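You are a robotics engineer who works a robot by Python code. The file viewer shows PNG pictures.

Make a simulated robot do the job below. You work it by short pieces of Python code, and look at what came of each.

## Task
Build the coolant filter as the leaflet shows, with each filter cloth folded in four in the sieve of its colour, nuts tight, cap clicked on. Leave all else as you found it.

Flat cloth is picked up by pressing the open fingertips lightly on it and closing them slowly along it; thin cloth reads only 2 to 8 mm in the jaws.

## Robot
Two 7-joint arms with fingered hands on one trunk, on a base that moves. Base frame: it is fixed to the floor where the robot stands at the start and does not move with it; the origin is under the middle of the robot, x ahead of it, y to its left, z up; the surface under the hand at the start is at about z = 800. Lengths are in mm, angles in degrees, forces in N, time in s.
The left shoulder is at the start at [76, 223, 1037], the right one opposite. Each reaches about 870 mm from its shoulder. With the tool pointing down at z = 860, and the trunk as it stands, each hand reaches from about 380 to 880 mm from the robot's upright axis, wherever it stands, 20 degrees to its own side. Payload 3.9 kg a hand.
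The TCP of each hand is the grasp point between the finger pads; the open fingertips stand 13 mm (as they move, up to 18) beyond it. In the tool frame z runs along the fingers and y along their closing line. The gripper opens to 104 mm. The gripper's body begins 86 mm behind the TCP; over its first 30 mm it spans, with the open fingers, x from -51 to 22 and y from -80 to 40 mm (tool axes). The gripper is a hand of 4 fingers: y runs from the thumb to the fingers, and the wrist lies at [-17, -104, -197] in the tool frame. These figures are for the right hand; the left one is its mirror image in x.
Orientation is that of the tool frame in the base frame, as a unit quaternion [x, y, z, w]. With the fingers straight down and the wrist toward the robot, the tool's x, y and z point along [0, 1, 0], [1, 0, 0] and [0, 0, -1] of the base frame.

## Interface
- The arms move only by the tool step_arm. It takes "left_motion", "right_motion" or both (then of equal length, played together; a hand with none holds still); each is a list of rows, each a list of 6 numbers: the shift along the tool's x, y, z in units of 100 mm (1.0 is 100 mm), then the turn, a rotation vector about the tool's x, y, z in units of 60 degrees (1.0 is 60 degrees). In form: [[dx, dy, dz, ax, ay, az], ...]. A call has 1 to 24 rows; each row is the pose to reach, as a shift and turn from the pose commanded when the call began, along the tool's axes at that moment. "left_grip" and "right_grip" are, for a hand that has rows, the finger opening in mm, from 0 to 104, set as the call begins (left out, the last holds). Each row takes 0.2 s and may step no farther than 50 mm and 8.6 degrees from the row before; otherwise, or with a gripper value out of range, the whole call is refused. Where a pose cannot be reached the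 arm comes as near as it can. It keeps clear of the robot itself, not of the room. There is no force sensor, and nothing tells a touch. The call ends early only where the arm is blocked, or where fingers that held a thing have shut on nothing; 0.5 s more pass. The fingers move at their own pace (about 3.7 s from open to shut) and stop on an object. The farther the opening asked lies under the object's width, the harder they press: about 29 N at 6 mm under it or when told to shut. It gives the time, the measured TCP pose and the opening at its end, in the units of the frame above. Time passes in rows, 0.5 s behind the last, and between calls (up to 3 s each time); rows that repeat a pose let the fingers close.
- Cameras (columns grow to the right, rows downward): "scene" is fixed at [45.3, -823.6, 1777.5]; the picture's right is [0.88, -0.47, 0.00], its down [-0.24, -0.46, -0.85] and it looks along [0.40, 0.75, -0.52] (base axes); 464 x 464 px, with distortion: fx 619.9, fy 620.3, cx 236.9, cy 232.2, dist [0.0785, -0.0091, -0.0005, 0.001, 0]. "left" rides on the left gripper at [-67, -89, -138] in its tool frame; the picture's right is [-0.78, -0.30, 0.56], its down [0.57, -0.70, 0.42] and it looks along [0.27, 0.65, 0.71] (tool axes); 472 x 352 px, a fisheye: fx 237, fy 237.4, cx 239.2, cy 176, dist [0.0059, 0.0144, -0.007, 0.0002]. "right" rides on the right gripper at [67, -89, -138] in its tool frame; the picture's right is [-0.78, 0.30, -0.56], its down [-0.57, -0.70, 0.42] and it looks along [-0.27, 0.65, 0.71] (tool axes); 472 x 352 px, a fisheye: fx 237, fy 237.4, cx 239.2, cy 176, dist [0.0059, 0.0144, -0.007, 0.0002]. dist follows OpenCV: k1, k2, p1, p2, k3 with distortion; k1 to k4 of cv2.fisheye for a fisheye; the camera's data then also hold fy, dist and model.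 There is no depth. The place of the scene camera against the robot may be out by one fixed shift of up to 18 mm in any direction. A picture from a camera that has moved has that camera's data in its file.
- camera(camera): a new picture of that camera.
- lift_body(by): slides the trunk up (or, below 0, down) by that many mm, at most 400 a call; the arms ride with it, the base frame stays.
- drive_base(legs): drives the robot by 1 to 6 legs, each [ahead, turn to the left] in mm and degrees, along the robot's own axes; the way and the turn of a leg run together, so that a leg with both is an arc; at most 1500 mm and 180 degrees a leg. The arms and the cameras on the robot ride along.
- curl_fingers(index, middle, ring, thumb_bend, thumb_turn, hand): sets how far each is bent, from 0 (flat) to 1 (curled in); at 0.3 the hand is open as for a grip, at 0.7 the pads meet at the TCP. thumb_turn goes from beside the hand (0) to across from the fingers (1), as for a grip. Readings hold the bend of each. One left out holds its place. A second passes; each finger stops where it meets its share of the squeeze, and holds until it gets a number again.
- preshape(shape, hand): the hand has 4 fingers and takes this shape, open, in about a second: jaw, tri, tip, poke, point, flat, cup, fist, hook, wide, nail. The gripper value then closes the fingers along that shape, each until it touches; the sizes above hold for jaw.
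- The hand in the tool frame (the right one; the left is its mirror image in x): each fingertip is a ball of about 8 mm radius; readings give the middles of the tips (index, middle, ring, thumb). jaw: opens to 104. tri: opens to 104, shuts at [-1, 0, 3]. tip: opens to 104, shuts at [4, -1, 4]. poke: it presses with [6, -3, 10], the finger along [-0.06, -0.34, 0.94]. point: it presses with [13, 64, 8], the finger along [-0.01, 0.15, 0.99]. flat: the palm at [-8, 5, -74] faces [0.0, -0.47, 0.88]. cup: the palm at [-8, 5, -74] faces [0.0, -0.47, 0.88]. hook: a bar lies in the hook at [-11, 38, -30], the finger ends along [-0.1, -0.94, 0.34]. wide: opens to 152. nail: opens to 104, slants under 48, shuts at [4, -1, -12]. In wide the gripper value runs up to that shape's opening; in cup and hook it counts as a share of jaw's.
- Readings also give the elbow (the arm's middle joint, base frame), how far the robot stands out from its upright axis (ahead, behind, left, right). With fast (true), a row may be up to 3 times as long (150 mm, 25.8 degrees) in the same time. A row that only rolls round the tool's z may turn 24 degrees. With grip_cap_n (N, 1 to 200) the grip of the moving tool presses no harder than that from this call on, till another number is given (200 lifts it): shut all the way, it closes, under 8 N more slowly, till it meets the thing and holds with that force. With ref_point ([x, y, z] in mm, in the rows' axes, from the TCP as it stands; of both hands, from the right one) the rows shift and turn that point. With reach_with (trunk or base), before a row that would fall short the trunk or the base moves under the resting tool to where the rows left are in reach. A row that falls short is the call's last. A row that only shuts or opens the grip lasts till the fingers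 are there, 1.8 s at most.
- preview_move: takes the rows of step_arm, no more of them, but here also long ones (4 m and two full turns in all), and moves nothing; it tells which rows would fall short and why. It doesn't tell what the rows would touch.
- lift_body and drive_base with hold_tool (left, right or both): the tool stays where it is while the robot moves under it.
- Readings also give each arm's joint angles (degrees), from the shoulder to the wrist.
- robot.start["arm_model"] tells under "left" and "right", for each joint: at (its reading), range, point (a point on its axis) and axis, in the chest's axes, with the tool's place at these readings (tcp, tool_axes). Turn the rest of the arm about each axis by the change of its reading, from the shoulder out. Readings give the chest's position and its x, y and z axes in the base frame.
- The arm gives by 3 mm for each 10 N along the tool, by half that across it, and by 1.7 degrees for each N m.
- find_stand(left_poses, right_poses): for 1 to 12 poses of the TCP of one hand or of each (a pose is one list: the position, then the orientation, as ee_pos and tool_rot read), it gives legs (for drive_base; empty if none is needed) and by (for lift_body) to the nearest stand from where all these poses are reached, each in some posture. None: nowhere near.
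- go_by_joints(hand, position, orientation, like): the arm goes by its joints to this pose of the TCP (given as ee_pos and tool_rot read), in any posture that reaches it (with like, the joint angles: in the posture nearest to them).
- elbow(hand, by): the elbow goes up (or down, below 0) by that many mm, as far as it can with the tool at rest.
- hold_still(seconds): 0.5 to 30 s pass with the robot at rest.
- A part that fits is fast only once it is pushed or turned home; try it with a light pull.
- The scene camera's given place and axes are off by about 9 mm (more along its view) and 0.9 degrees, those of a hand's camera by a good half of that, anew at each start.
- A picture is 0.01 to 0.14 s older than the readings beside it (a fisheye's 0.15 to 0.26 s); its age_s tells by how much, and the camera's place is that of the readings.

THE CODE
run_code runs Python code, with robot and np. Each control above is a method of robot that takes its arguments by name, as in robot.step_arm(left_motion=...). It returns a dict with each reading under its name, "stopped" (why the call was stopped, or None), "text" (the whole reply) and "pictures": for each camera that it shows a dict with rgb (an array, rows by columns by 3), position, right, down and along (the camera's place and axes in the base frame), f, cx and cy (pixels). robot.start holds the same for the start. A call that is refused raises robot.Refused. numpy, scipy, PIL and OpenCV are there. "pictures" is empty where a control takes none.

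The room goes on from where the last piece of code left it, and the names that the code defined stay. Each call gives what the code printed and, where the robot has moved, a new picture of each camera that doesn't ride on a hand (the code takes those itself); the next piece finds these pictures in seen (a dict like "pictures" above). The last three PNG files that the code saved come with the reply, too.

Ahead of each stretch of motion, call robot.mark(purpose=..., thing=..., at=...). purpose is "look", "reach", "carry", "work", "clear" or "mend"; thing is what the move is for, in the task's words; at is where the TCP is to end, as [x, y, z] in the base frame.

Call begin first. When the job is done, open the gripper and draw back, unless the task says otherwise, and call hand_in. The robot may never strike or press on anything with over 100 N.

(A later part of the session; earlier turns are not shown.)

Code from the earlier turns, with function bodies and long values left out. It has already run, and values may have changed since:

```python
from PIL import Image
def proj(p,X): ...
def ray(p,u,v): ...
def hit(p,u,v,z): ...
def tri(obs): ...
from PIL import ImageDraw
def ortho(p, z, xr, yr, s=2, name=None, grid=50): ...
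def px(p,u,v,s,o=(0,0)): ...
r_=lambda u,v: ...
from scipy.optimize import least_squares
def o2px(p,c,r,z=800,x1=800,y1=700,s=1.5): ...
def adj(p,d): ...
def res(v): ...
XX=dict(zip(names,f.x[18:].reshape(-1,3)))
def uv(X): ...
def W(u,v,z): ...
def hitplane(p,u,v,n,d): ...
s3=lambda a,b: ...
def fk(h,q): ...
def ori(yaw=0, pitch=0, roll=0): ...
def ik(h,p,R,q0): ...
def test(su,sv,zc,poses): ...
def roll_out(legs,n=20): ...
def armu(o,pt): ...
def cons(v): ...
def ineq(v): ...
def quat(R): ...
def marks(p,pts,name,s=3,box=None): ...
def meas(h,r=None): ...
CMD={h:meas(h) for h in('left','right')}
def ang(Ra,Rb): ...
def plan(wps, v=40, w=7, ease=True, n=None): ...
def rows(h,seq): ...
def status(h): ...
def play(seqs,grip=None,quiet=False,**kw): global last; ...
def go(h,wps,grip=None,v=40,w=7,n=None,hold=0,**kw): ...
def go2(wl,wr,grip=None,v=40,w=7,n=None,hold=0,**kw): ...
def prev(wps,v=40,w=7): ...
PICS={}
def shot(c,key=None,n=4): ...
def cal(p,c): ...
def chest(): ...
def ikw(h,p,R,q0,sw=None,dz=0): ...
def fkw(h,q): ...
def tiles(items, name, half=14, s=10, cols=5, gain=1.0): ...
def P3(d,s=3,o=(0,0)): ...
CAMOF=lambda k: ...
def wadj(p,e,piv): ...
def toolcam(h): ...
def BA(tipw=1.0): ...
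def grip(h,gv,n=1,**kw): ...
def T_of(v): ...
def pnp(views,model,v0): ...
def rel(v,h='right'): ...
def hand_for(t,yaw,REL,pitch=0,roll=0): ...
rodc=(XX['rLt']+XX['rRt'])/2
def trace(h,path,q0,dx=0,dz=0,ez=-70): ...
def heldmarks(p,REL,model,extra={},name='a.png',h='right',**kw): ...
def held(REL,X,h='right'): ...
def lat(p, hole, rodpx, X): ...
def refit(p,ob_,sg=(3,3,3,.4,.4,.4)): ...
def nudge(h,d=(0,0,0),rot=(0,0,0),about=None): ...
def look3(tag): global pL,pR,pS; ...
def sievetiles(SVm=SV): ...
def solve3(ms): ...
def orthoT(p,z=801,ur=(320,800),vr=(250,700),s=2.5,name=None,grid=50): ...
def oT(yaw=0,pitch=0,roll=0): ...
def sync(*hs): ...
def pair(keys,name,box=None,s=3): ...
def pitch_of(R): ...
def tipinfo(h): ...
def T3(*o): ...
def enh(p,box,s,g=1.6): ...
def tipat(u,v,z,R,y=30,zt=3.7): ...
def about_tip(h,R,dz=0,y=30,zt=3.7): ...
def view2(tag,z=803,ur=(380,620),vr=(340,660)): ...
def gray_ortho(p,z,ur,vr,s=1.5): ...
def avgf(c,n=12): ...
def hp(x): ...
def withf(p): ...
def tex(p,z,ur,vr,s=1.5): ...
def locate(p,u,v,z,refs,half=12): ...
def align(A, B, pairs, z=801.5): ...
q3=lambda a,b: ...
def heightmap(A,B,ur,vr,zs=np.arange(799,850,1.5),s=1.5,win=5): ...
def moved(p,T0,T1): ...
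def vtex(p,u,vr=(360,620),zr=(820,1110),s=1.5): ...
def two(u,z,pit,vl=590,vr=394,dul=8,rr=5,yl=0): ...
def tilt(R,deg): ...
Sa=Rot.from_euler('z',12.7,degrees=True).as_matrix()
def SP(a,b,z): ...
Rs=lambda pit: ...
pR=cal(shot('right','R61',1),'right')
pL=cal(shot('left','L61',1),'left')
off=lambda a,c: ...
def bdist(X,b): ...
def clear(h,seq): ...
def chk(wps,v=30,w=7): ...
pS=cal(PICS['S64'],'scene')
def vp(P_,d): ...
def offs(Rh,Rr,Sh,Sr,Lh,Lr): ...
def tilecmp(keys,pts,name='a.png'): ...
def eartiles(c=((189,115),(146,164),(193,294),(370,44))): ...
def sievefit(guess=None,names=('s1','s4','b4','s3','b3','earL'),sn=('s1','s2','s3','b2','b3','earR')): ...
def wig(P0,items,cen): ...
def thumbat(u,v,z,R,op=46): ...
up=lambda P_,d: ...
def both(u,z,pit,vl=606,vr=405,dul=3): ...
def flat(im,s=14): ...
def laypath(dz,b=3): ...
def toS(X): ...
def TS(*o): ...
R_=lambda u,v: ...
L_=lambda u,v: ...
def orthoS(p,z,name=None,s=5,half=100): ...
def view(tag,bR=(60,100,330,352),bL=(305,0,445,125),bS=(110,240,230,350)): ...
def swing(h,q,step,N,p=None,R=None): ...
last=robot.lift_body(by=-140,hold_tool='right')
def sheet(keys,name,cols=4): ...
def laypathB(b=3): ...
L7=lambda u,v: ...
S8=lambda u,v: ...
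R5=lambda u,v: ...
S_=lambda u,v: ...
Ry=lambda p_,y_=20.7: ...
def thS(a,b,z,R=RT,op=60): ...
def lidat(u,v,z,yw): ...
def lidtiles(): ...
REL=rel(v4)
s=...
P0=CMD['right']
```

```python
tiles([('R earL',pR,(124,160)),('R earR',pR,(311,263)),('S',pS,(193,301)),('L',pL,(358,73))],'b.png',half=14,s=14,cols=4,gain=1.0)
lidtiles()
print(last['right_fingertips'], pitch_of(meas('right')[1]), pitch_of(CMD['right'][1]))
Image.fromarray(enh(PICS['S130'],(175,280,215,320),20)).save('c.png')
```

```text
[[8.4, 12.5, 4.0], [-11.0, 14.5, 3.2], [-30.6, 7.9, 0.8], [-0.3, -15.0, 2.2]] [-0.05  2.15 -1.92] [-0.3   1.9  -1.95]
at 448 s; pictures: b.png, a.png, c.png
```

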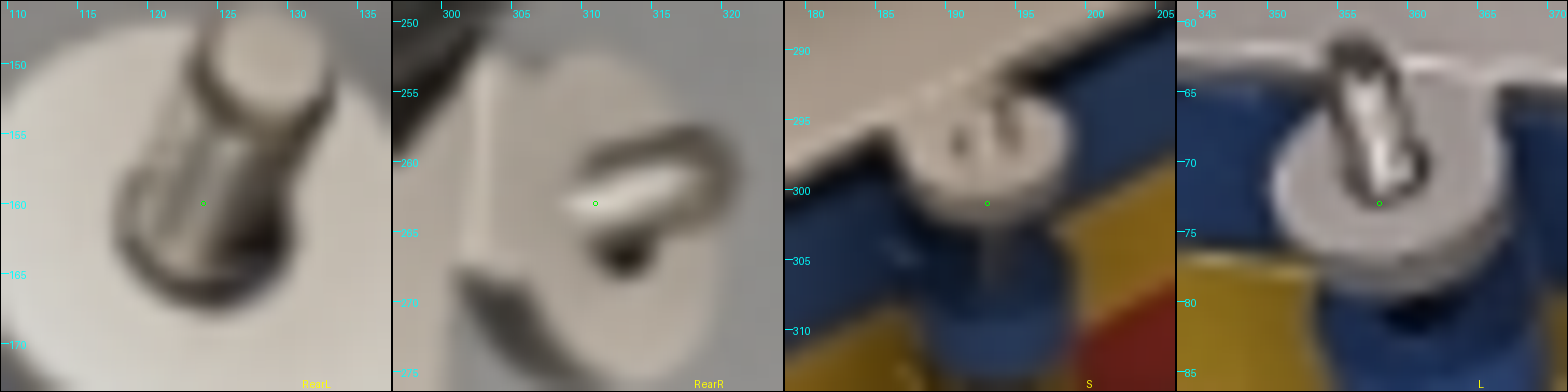

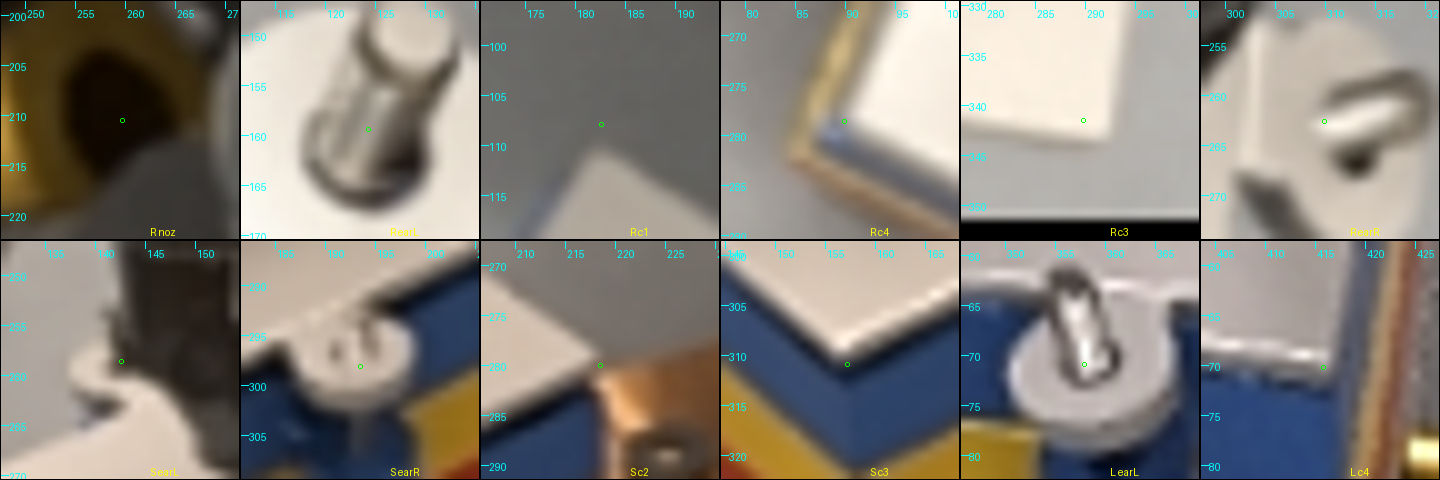

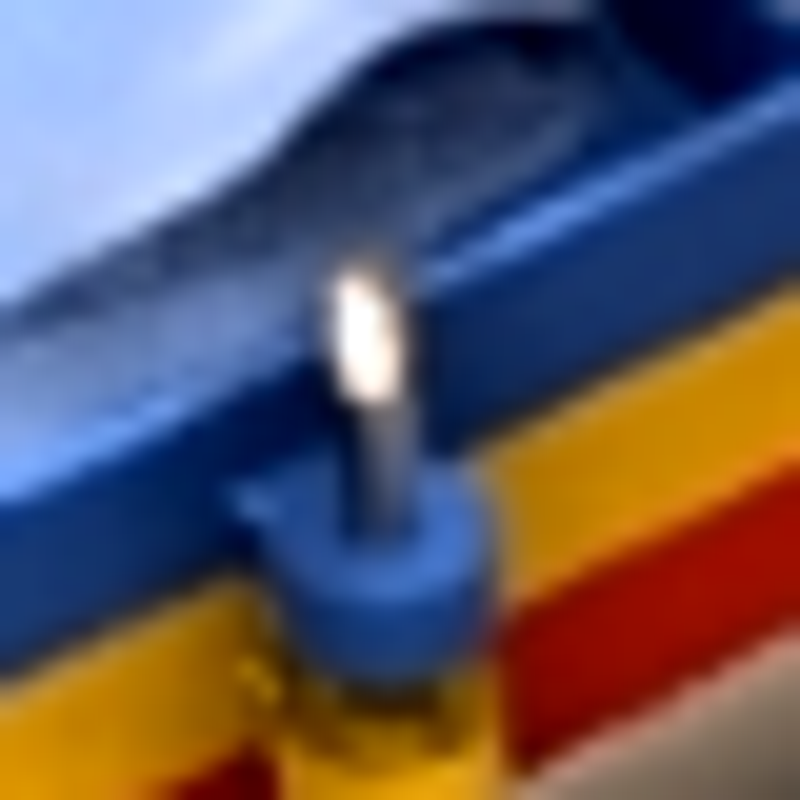

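```python
c0=Sa@np.array([0.6,0.6,0])
items=[(c0[0]*.5,c0[1]*.5,4,0.3),(c0[0],c0[1],5,0.6)]
for k in range(8):
    a=np.radians(12.7+30)+k*np.pi/2.5; items.append((c0[0]+1.1*np.cos(a),c0[1]+1.1*np.sin(a),4-0.55*k,0.5))
items+=[(c0[0],c0[1],0,0.4)]
robot.mark(purpose='work',thing='lid',at=CMD['right'][0].round().tolist())
play({'right':wig(CMD['right'],items,np.r_[rodc[:2],915])})
print(held(REL,(0,0,0)))
view('139',bR=(60,90,330,350),bL=(305,0,445,125),bS=(110,230,230,345))
```

```text
right p=[445.2 266.1 931.8] uv=[475.4 207.4 931.8] err=[-0.8 -0.1  2.8] aerr=0.3 gap=11.2 q=[68.4, 66.2, -102.1, 123.0, 19.7, -59.2, 100.5] elbow=[233.0, -53.9, 1278.9]
[447.78509068 262.64796133 911.66522815]
at 450 s; pictures: scene, a.png, b.png, c.png
```

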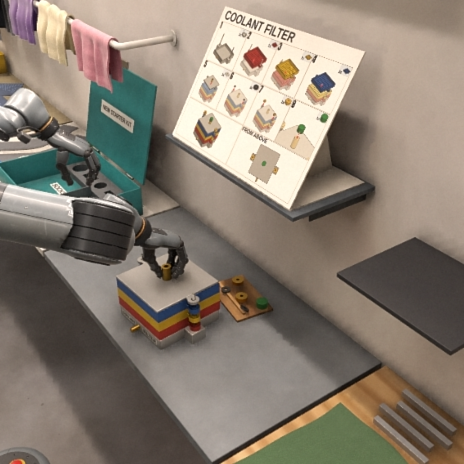

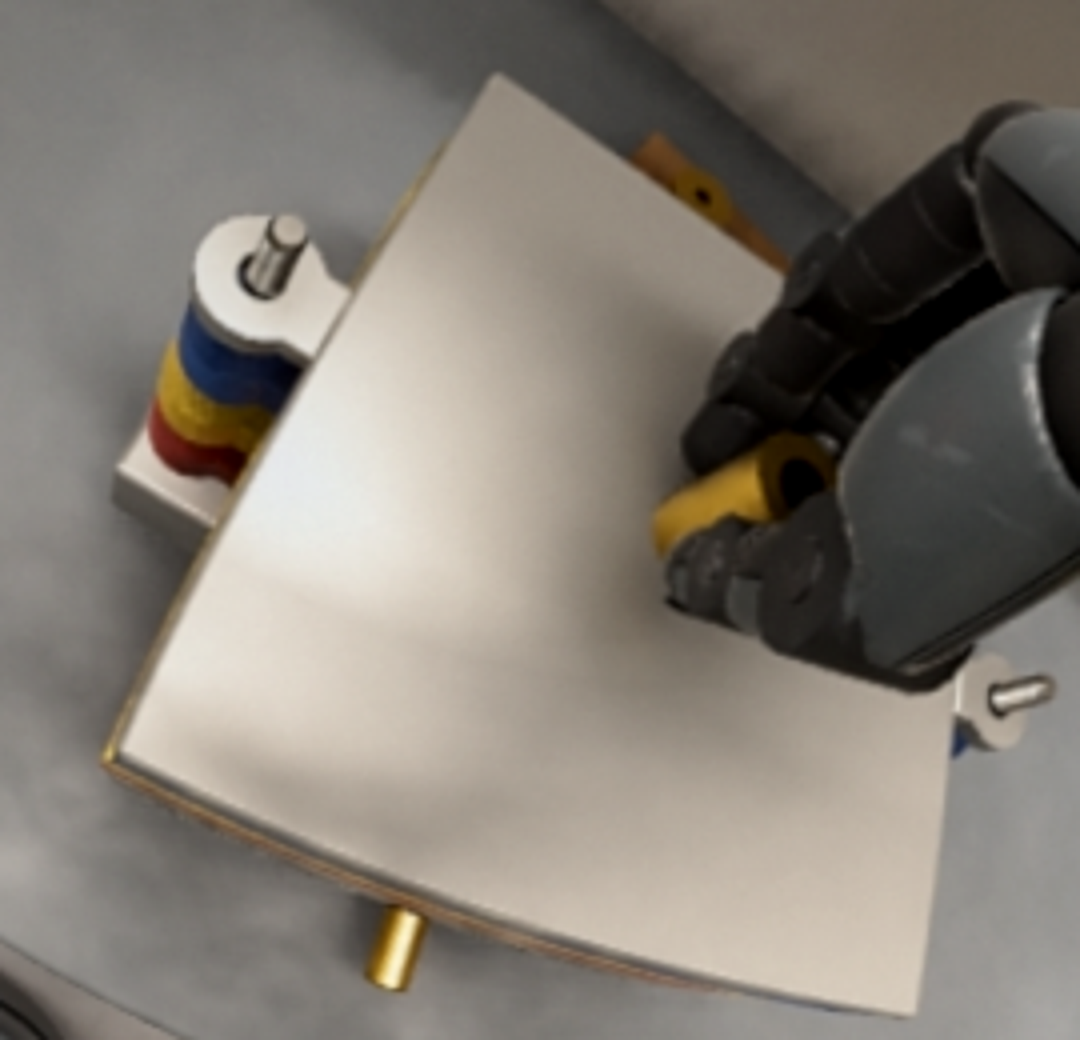

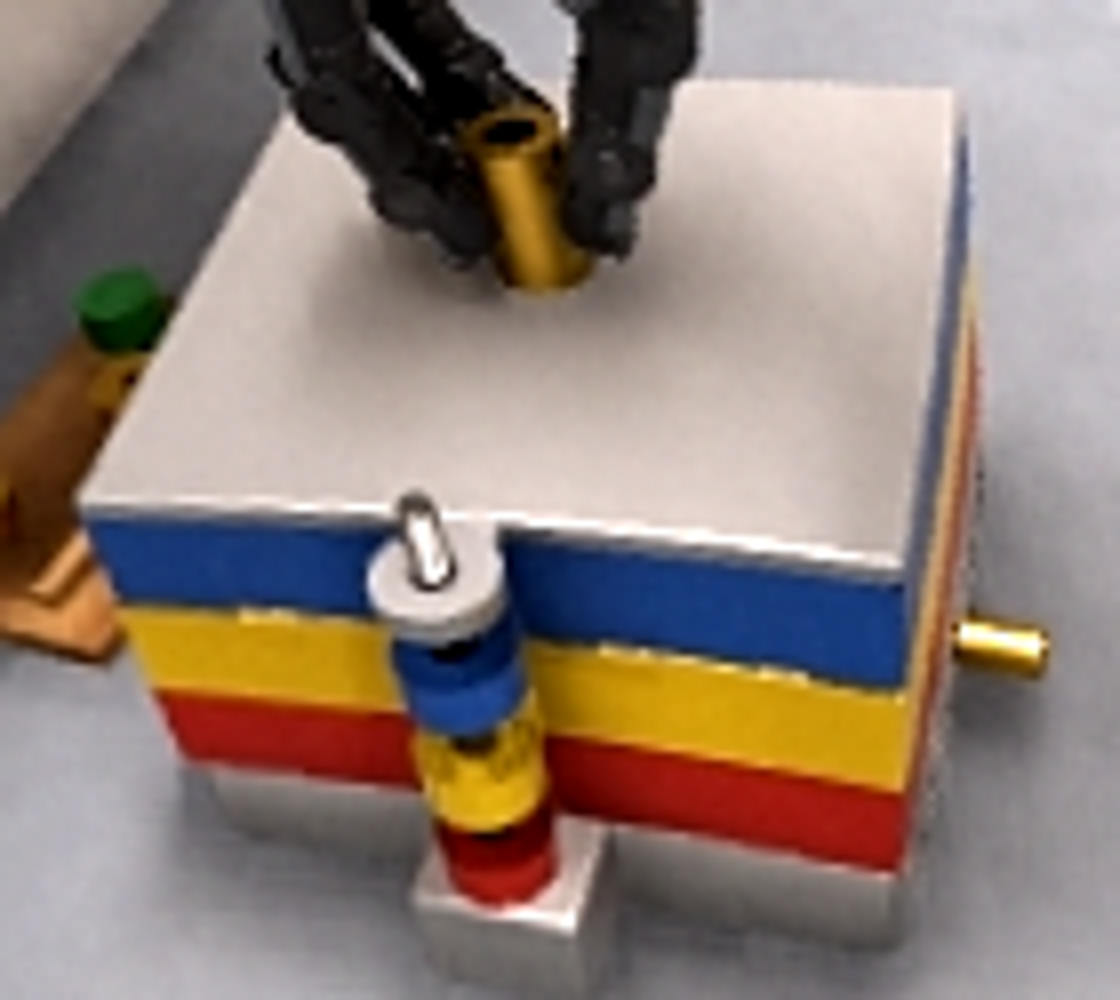

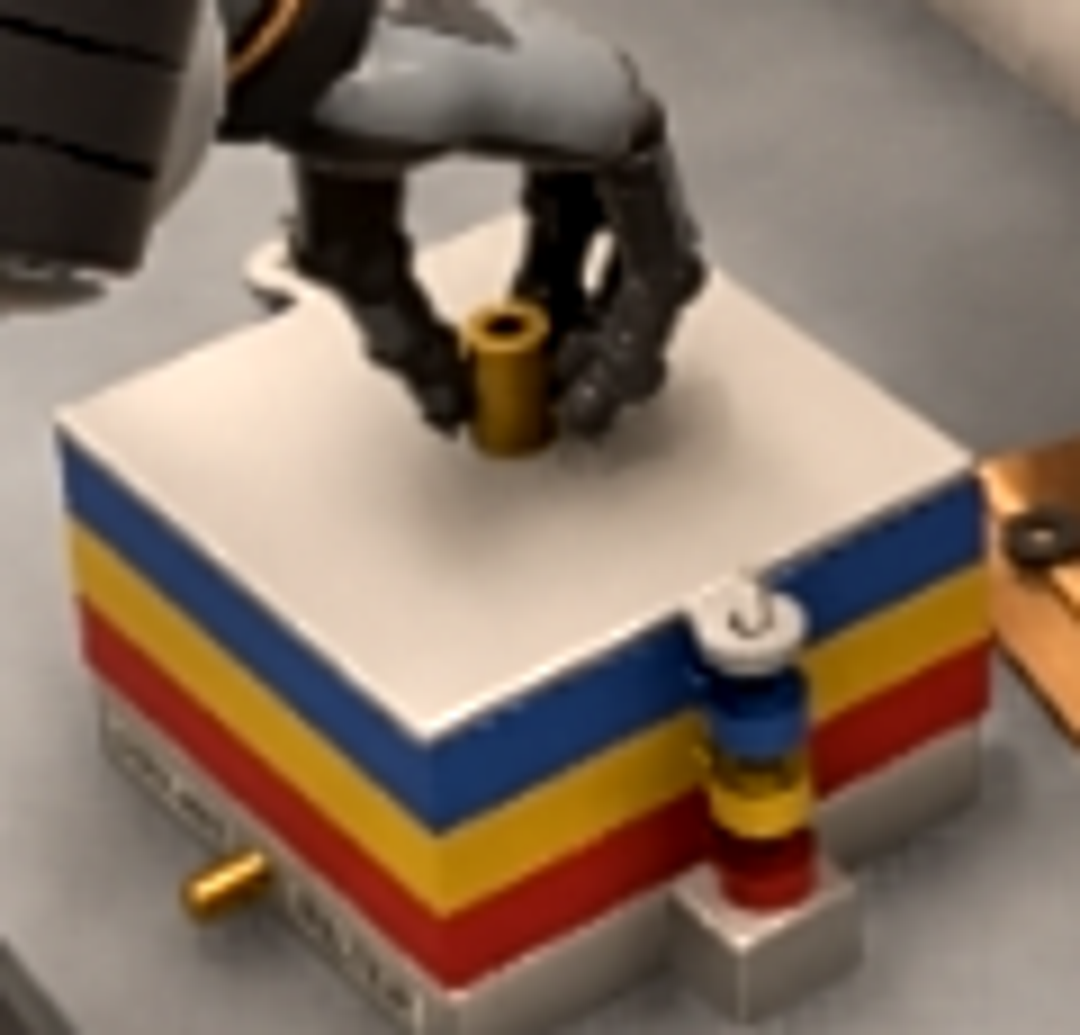

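```python
p132=cal(PICS['R132'],'right'); p131=cal(PICS['R131'],'right'); p93=cal(PICS['R93'],'right'); p124=cal(PICS['R124'],'right'); p110=cal(PICS['L110'],'left'); p98=cal(PICS['R98'],'right'); p108=cal(PICS['L108'],'left')
w2=np.array([610,192,811.]); w1=XX['w1']
it=[('132 w2',p132,proj(p132,w2)[0]),('131 w2',p131,proj(p131,w2)[0]),('S w2',pS,proj(pS,w2)[0]),('98 w2',p98,proj(p98,w2)[0]),
    ('93 w1',p93,proj(p93,w1)[0]),('124 w1',p124,proj(p124,w1)[0]),('S w1',pS,proj(pS,w1)[0]),('110 w1',p110,proj(p110,w1)[0])]
tiles(it,'a.png',half=22,s=9,cols=4,gain=1.7)
orthoT(p93,812,(580,720),(70,260),6,'b.png',10)
orthoT(p131,812,(580,720),(70,260),6,'c.png',10)
```

```text
at 450 s; pictures: a.png, b.png, c.png
```

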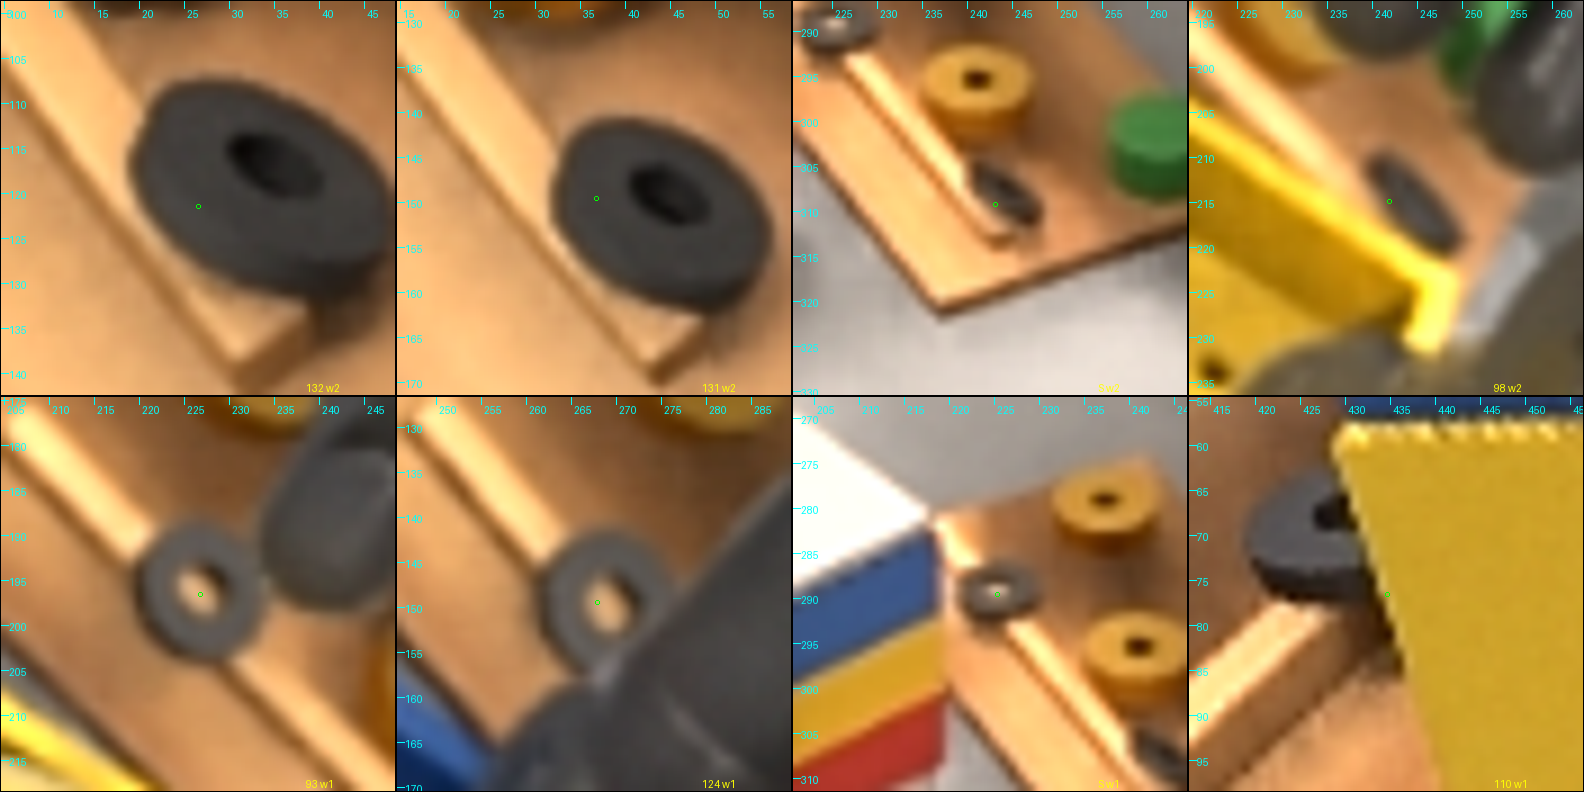

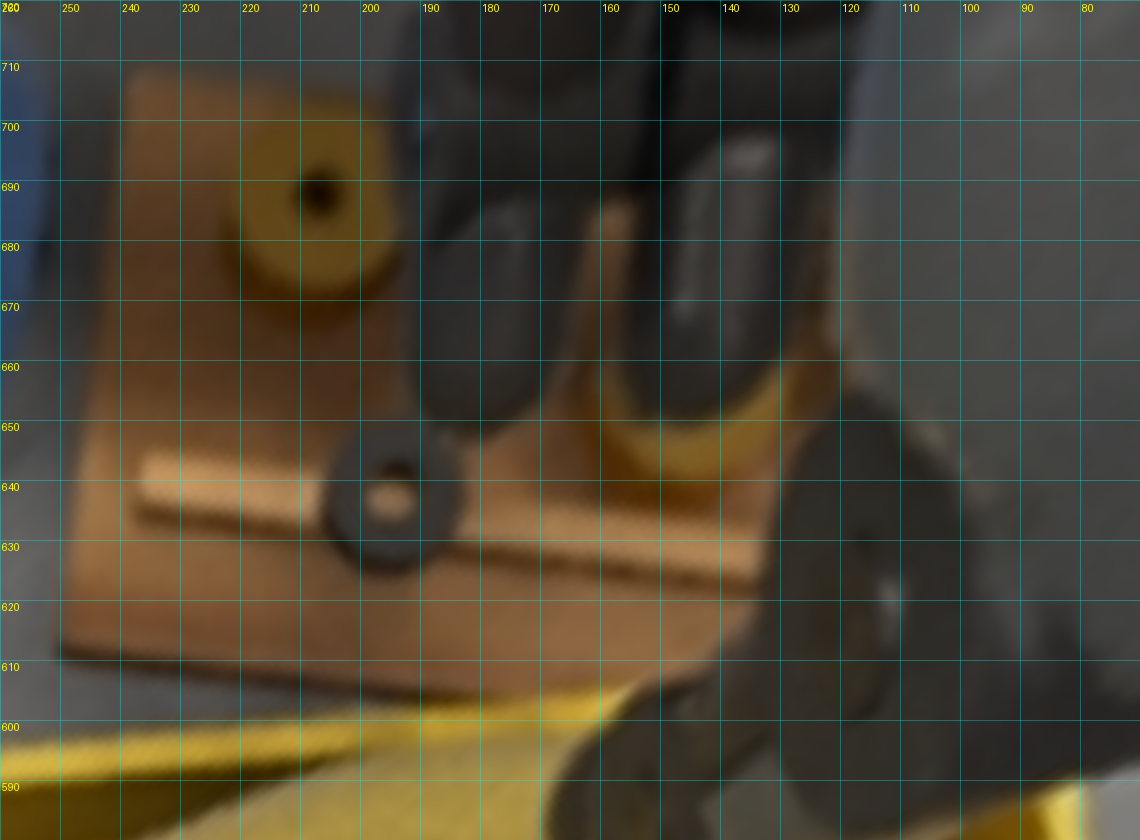

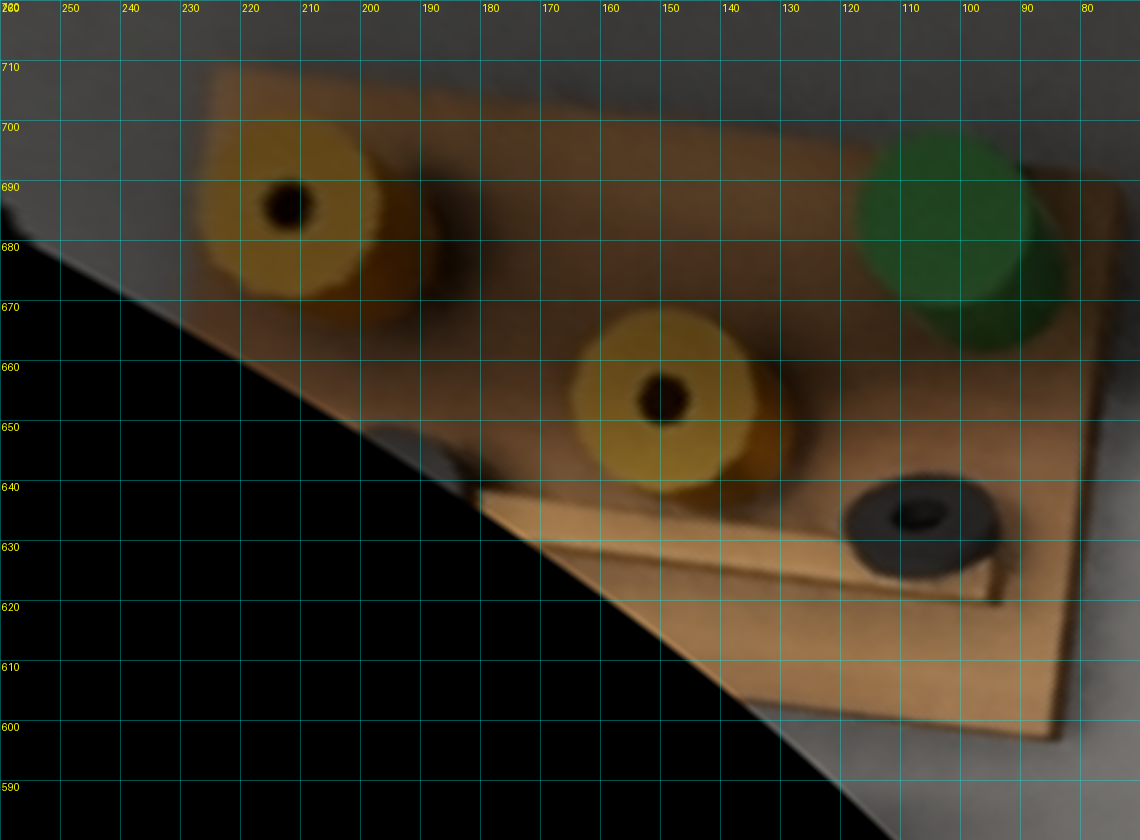

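```python
import cv2
from scipy.spatial import ConvexHull
def darkmask(p,c,half=20,up_=6,thr=None,seed=None):
    x0,y0=int(c[0])-half,int(c[1])-half
    im=Image.fromarray(p['rgb']).crop((x0,y0,x0+2*half,y0+2*half)).resize((2*half*up_,)*2,Image.BICUBIC); a=np.array(im).astype(float)
    f=a[...,0]-a[...,2]
    m=(f<(thr or 14)).astype(np.uint8)
    m=cv2.morphologyEx(m,cv2.MORPH_OPEN,np.ones((7,7),np.uint8))
    n,lab=cv2.connectedComponents(m); sx,sy=((np.array(seed if seed is not None else c)-[x0,y0]+.5)*up_).astype(int)
    cs,_=cv2.findContours((lab==lab[sy,sx]).astype(np.uint8),cv2.RETR_EXTERNAL,cv2.CHAIN_APPROX_NONE)
    P=max(cs,key=len)[:,0,:].astype(float)
    return (P+.5)/up_-.5+[x0,y0]
TH=np.linspace(0,2*np.pi,48,endpoint=False); DIRS=np.c_[np.cos(TH),np.sin(TH)]
def cylpts(c,n,r,h):
    n=np.array(n,float)/np.linalg.norm(n); e1=np.cross(n,[0,1,0]); e1/=np.linalg.norm(e1); e2=np.cross(n,e1)
    ring=r*(np.outer(np.cos(TH),e1)+np.outer(np.sin(TH),e2))
    return np.r_[c+ring+n*h/2,c+ring-n*h/2]
views=[(p132,darkmask(p132,(34,119),thr=20,seed=(27,122))),(p131,darkmask(p131,(44,151),thr=20,seed=(38,153)))]
def res(v):
    o=[]
    n=[np.tan(np.radians(v[3])),np.tan(np.radians(v[4])),1]
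    for k,(p,C) in enumerate(views):
        q=proj(p,cylpts(np.r_[v[:2],v[2]],n,v[5],v[6]))+ (v[7:9] if k==1 else 0)
        o+=list((q@DIRS.T).max(0)-(C@DIRS.T).max(0))
    return np.r_[o,0.5*(v[2]-812),0.3*(v[6]-4.5)]
f=least_squares(res,[612,190,812,25,0,11.3,4.5,0,0]); print(f.x.round(2),np.sqrt(np.mean(f.fun**2)),uv(f.x[:3]))
n=[np.tan(np.radians(f.x[3])),np.tan(np.radians(f.x[4])),1]
marks(p132,{'':x for x in []},'a.png',s=1)
def overlay(p,pts,box,name,s=12,gain=1.7):
    im=Image.fromarray(np.clip(p['rgb']*gain,0,255).astype(np.uint8)).crop(box); im=im.resize((im.width*s,im.height*s),Image.BICUBIC); D=ImageDraw.Draw(im)
    for q in (proj(p,pts)-np.array(box[:2])+.5)*s: D.ellipse([q[0]-1.5,q[1]-1.5,q[0]+1.5,q[1]+1.5],fill=(0,255,0))
    if name: im.save(name)
    return im
overlay(p132,cylpts(f.x[:3],n,f.x[5],f.x[6]),(5,95,65,145),'a.png')
overlay(pS,cylpts(f.x[:3]+[-1,2,0],n,f.x[5],f.x[6]),(230,293,260,323),'b.png',s=22)
```

```text
[614.9  187.9  812.52  39.4   -2.26  11.22   4.06   0.91   3.09] 0.30464735602750925 [633.8 108.2 812.5]
at 450 s; pictures: a.png, b.png
```

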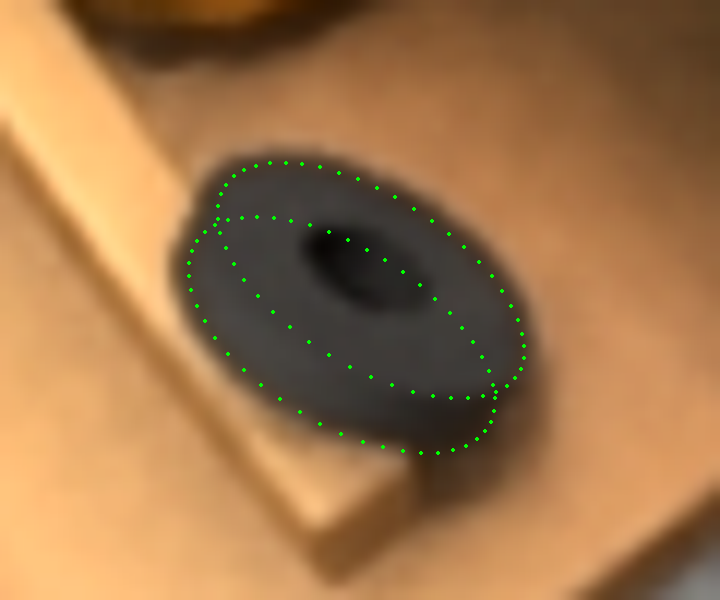

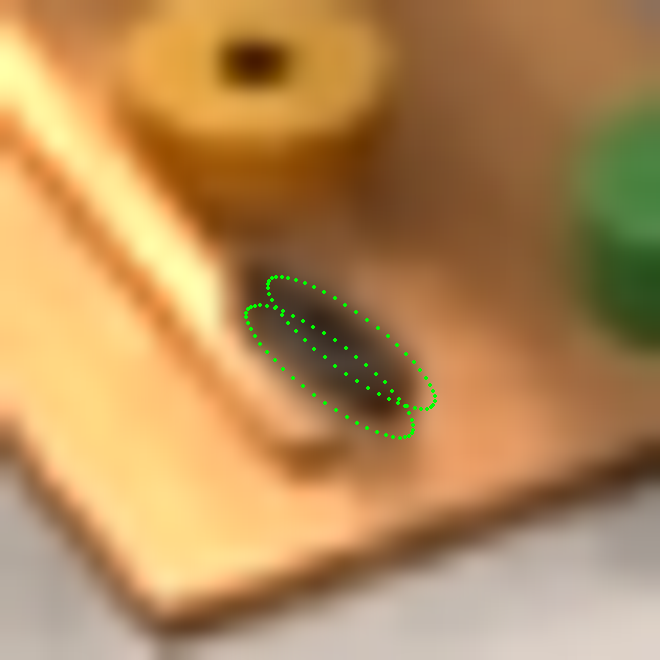

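```python
def toolplane(p,tcp,x0,yr=(-170,90),zr=(-230,20),s=4):
    t,R=tcp; ys=np.arange(yr[0],yr[1],1/s); zs=np.arange(zr[0],zr[1],1/s); Y,Z=np.meshgrid(ys,zs)
    X=t+np.stack([np.full_like(Y,x0),Y,Z],-1).reshape(-1,3)@R.T
    q=proj(p,X).reshape(*Y.shape,2).astype(np.float32)
    im=Image.fromarray(cv2.remap(p['rgb'].astype(np.uint8),q[...,0],q[...,1],cv2.INTER_CUBIC)); D=ImageDraw.Draw(im,'RGBA')
    for y in range(yr[0],yr[1]):
        if y%20==0: D.line([((y-yr[0])*s,0),((y-yr[0])*s,im.height)],fill=(0,255,255,70)); D.text(((y-yr[0])*s+2,2),str(y),fill=(255,255,0))
    for z in range(zr[0],zr[1]):
        if z%20==0: D.line([(0,(z-zr[0])*s),(im.width,(z-zr[0])*s)],fill=(0,255,255,70)); D.text((2,(z-zr[0])*s+2),str(z),fill=(255,255,0))
    return im
toolplane(cal(PICS['S131'],'scene'),PICS['R131']['tcp'],-10).save('a.png')
toolplane(cal(PICS['R111'],'right'),PICS['L111']['tcp'],0).save('b.png')
toolplane(cal(PICS['R109'],'right'),PICS['L109']['tcp'],0).save('c.png')
```

```text
at 450 s; pictures: a.png, b.png, c.png
```

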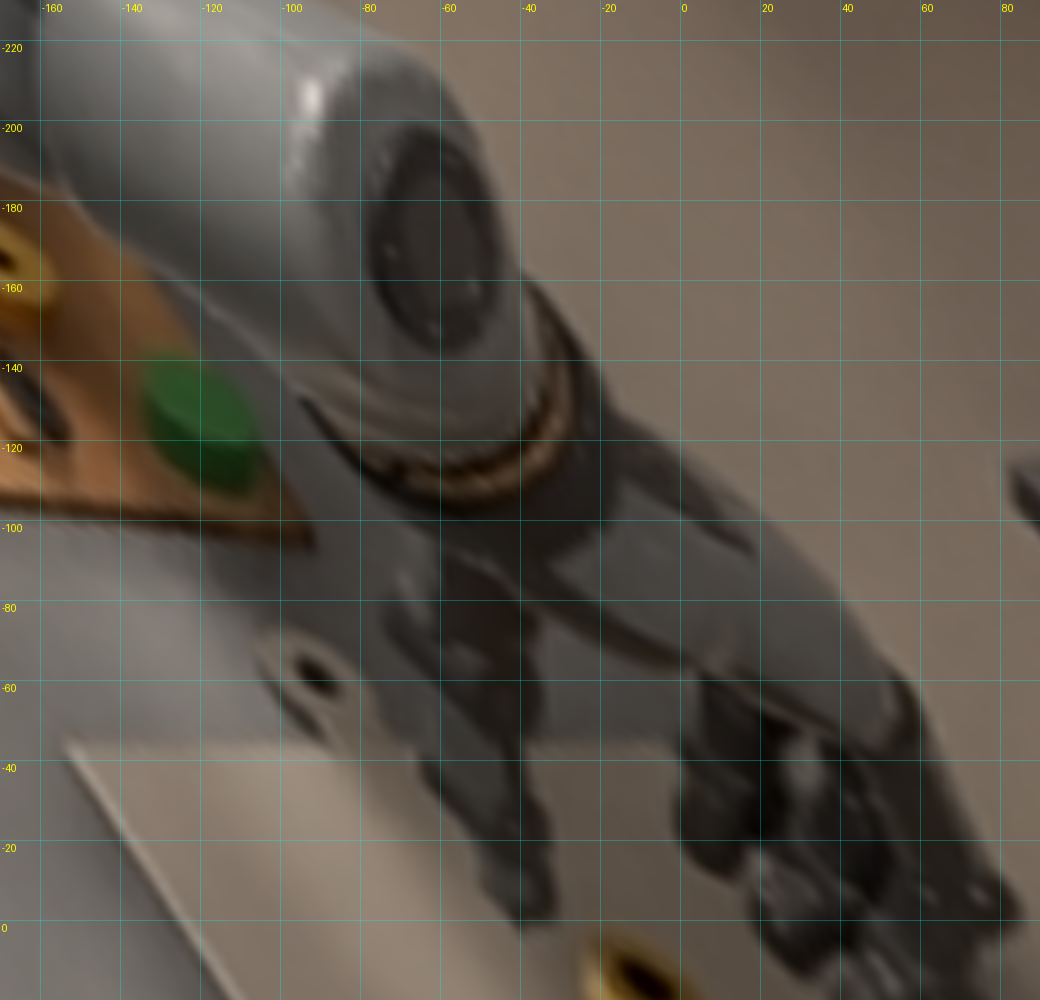

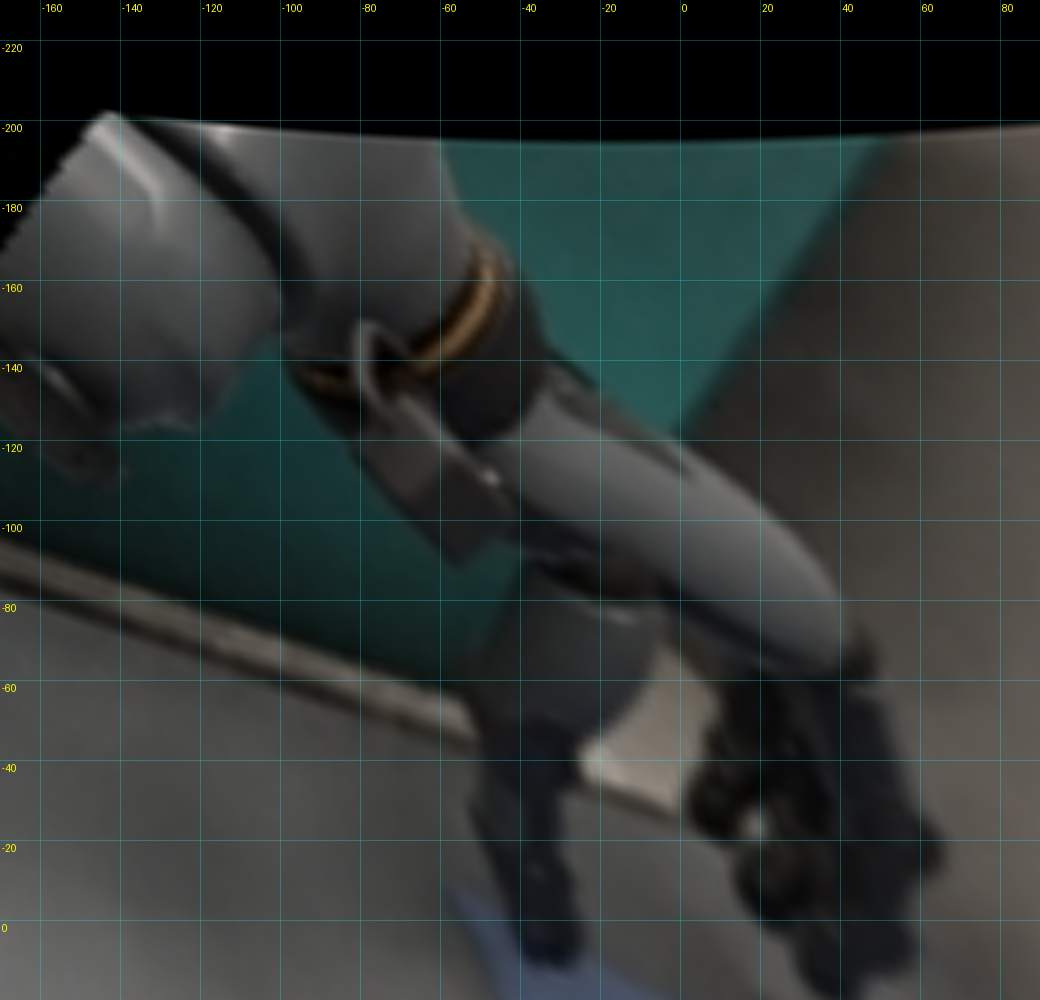

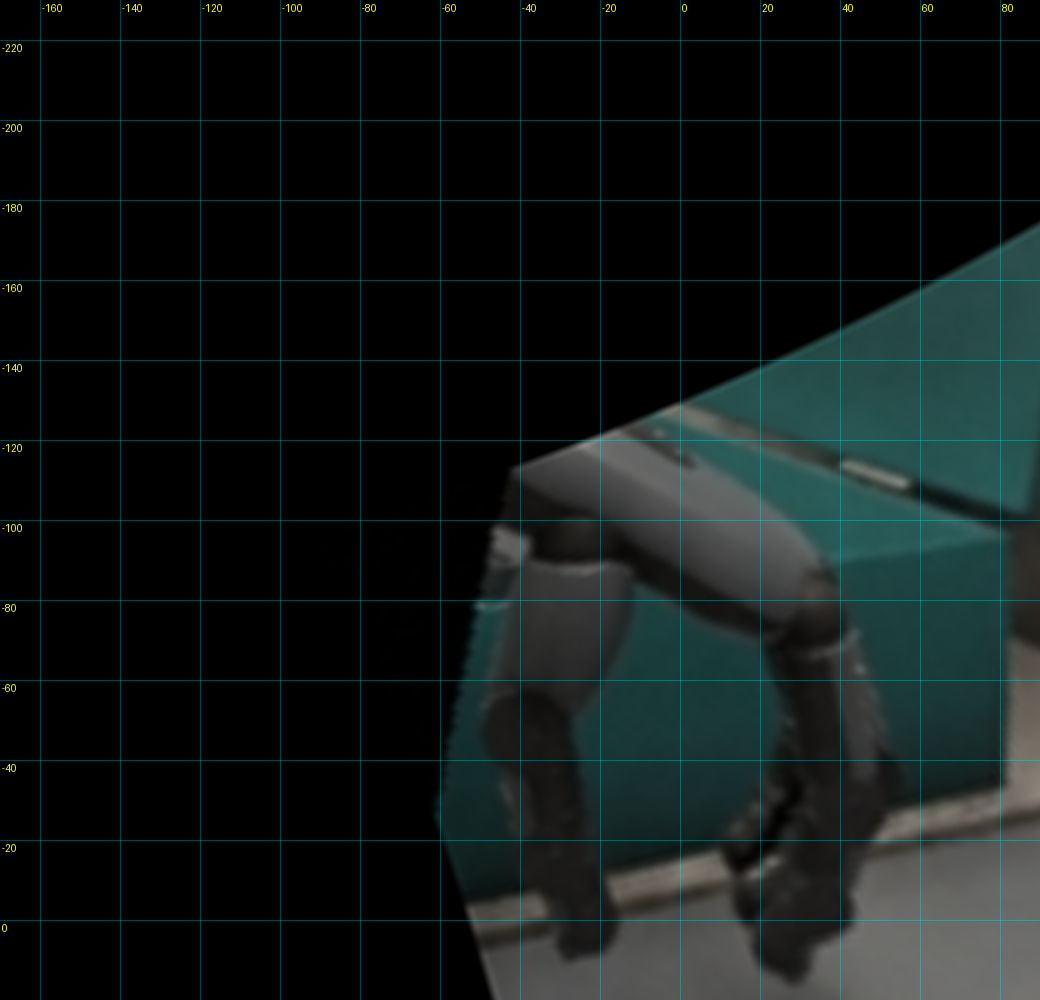

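```python
robot.mark(purpose='clear',thing='lid',at=CMD['right'][0].round().tolist())
last=robot.preshape(shape='tri',hand='right'); print(last['stopped'],last['time_s'],last['right_fingertips'],last['right_finger_gap'],last['right_bend'])
print(status('right'))
view('140',bR=(60,90,330,350),bL=(305,0,445,125),bS=(110,230,230,345))
```

```text
None 450.8 [[12.1, 54.2, 3.9], [-11.8, 54.0, 4.7], [-29.8, -6.8, -51.0], [-0.3, -56.1, 1.2]] 96.6 [0.33, 0.34, 0.93, 0.33, 0.98]
right p=[445.  265.2 928.7] uv=[475.1 206.5 928.7] err=[-1.  -1.  -0.3] aerr=0.4 gap=96.6 q=[68.2, 66.1, -102.2, 122.7, 19.5, -59.3, 100.7] elbow=[233.0, -53.9, 1277.0]
at 452 s; pictures: scene, a.png, b.png, c.png
```

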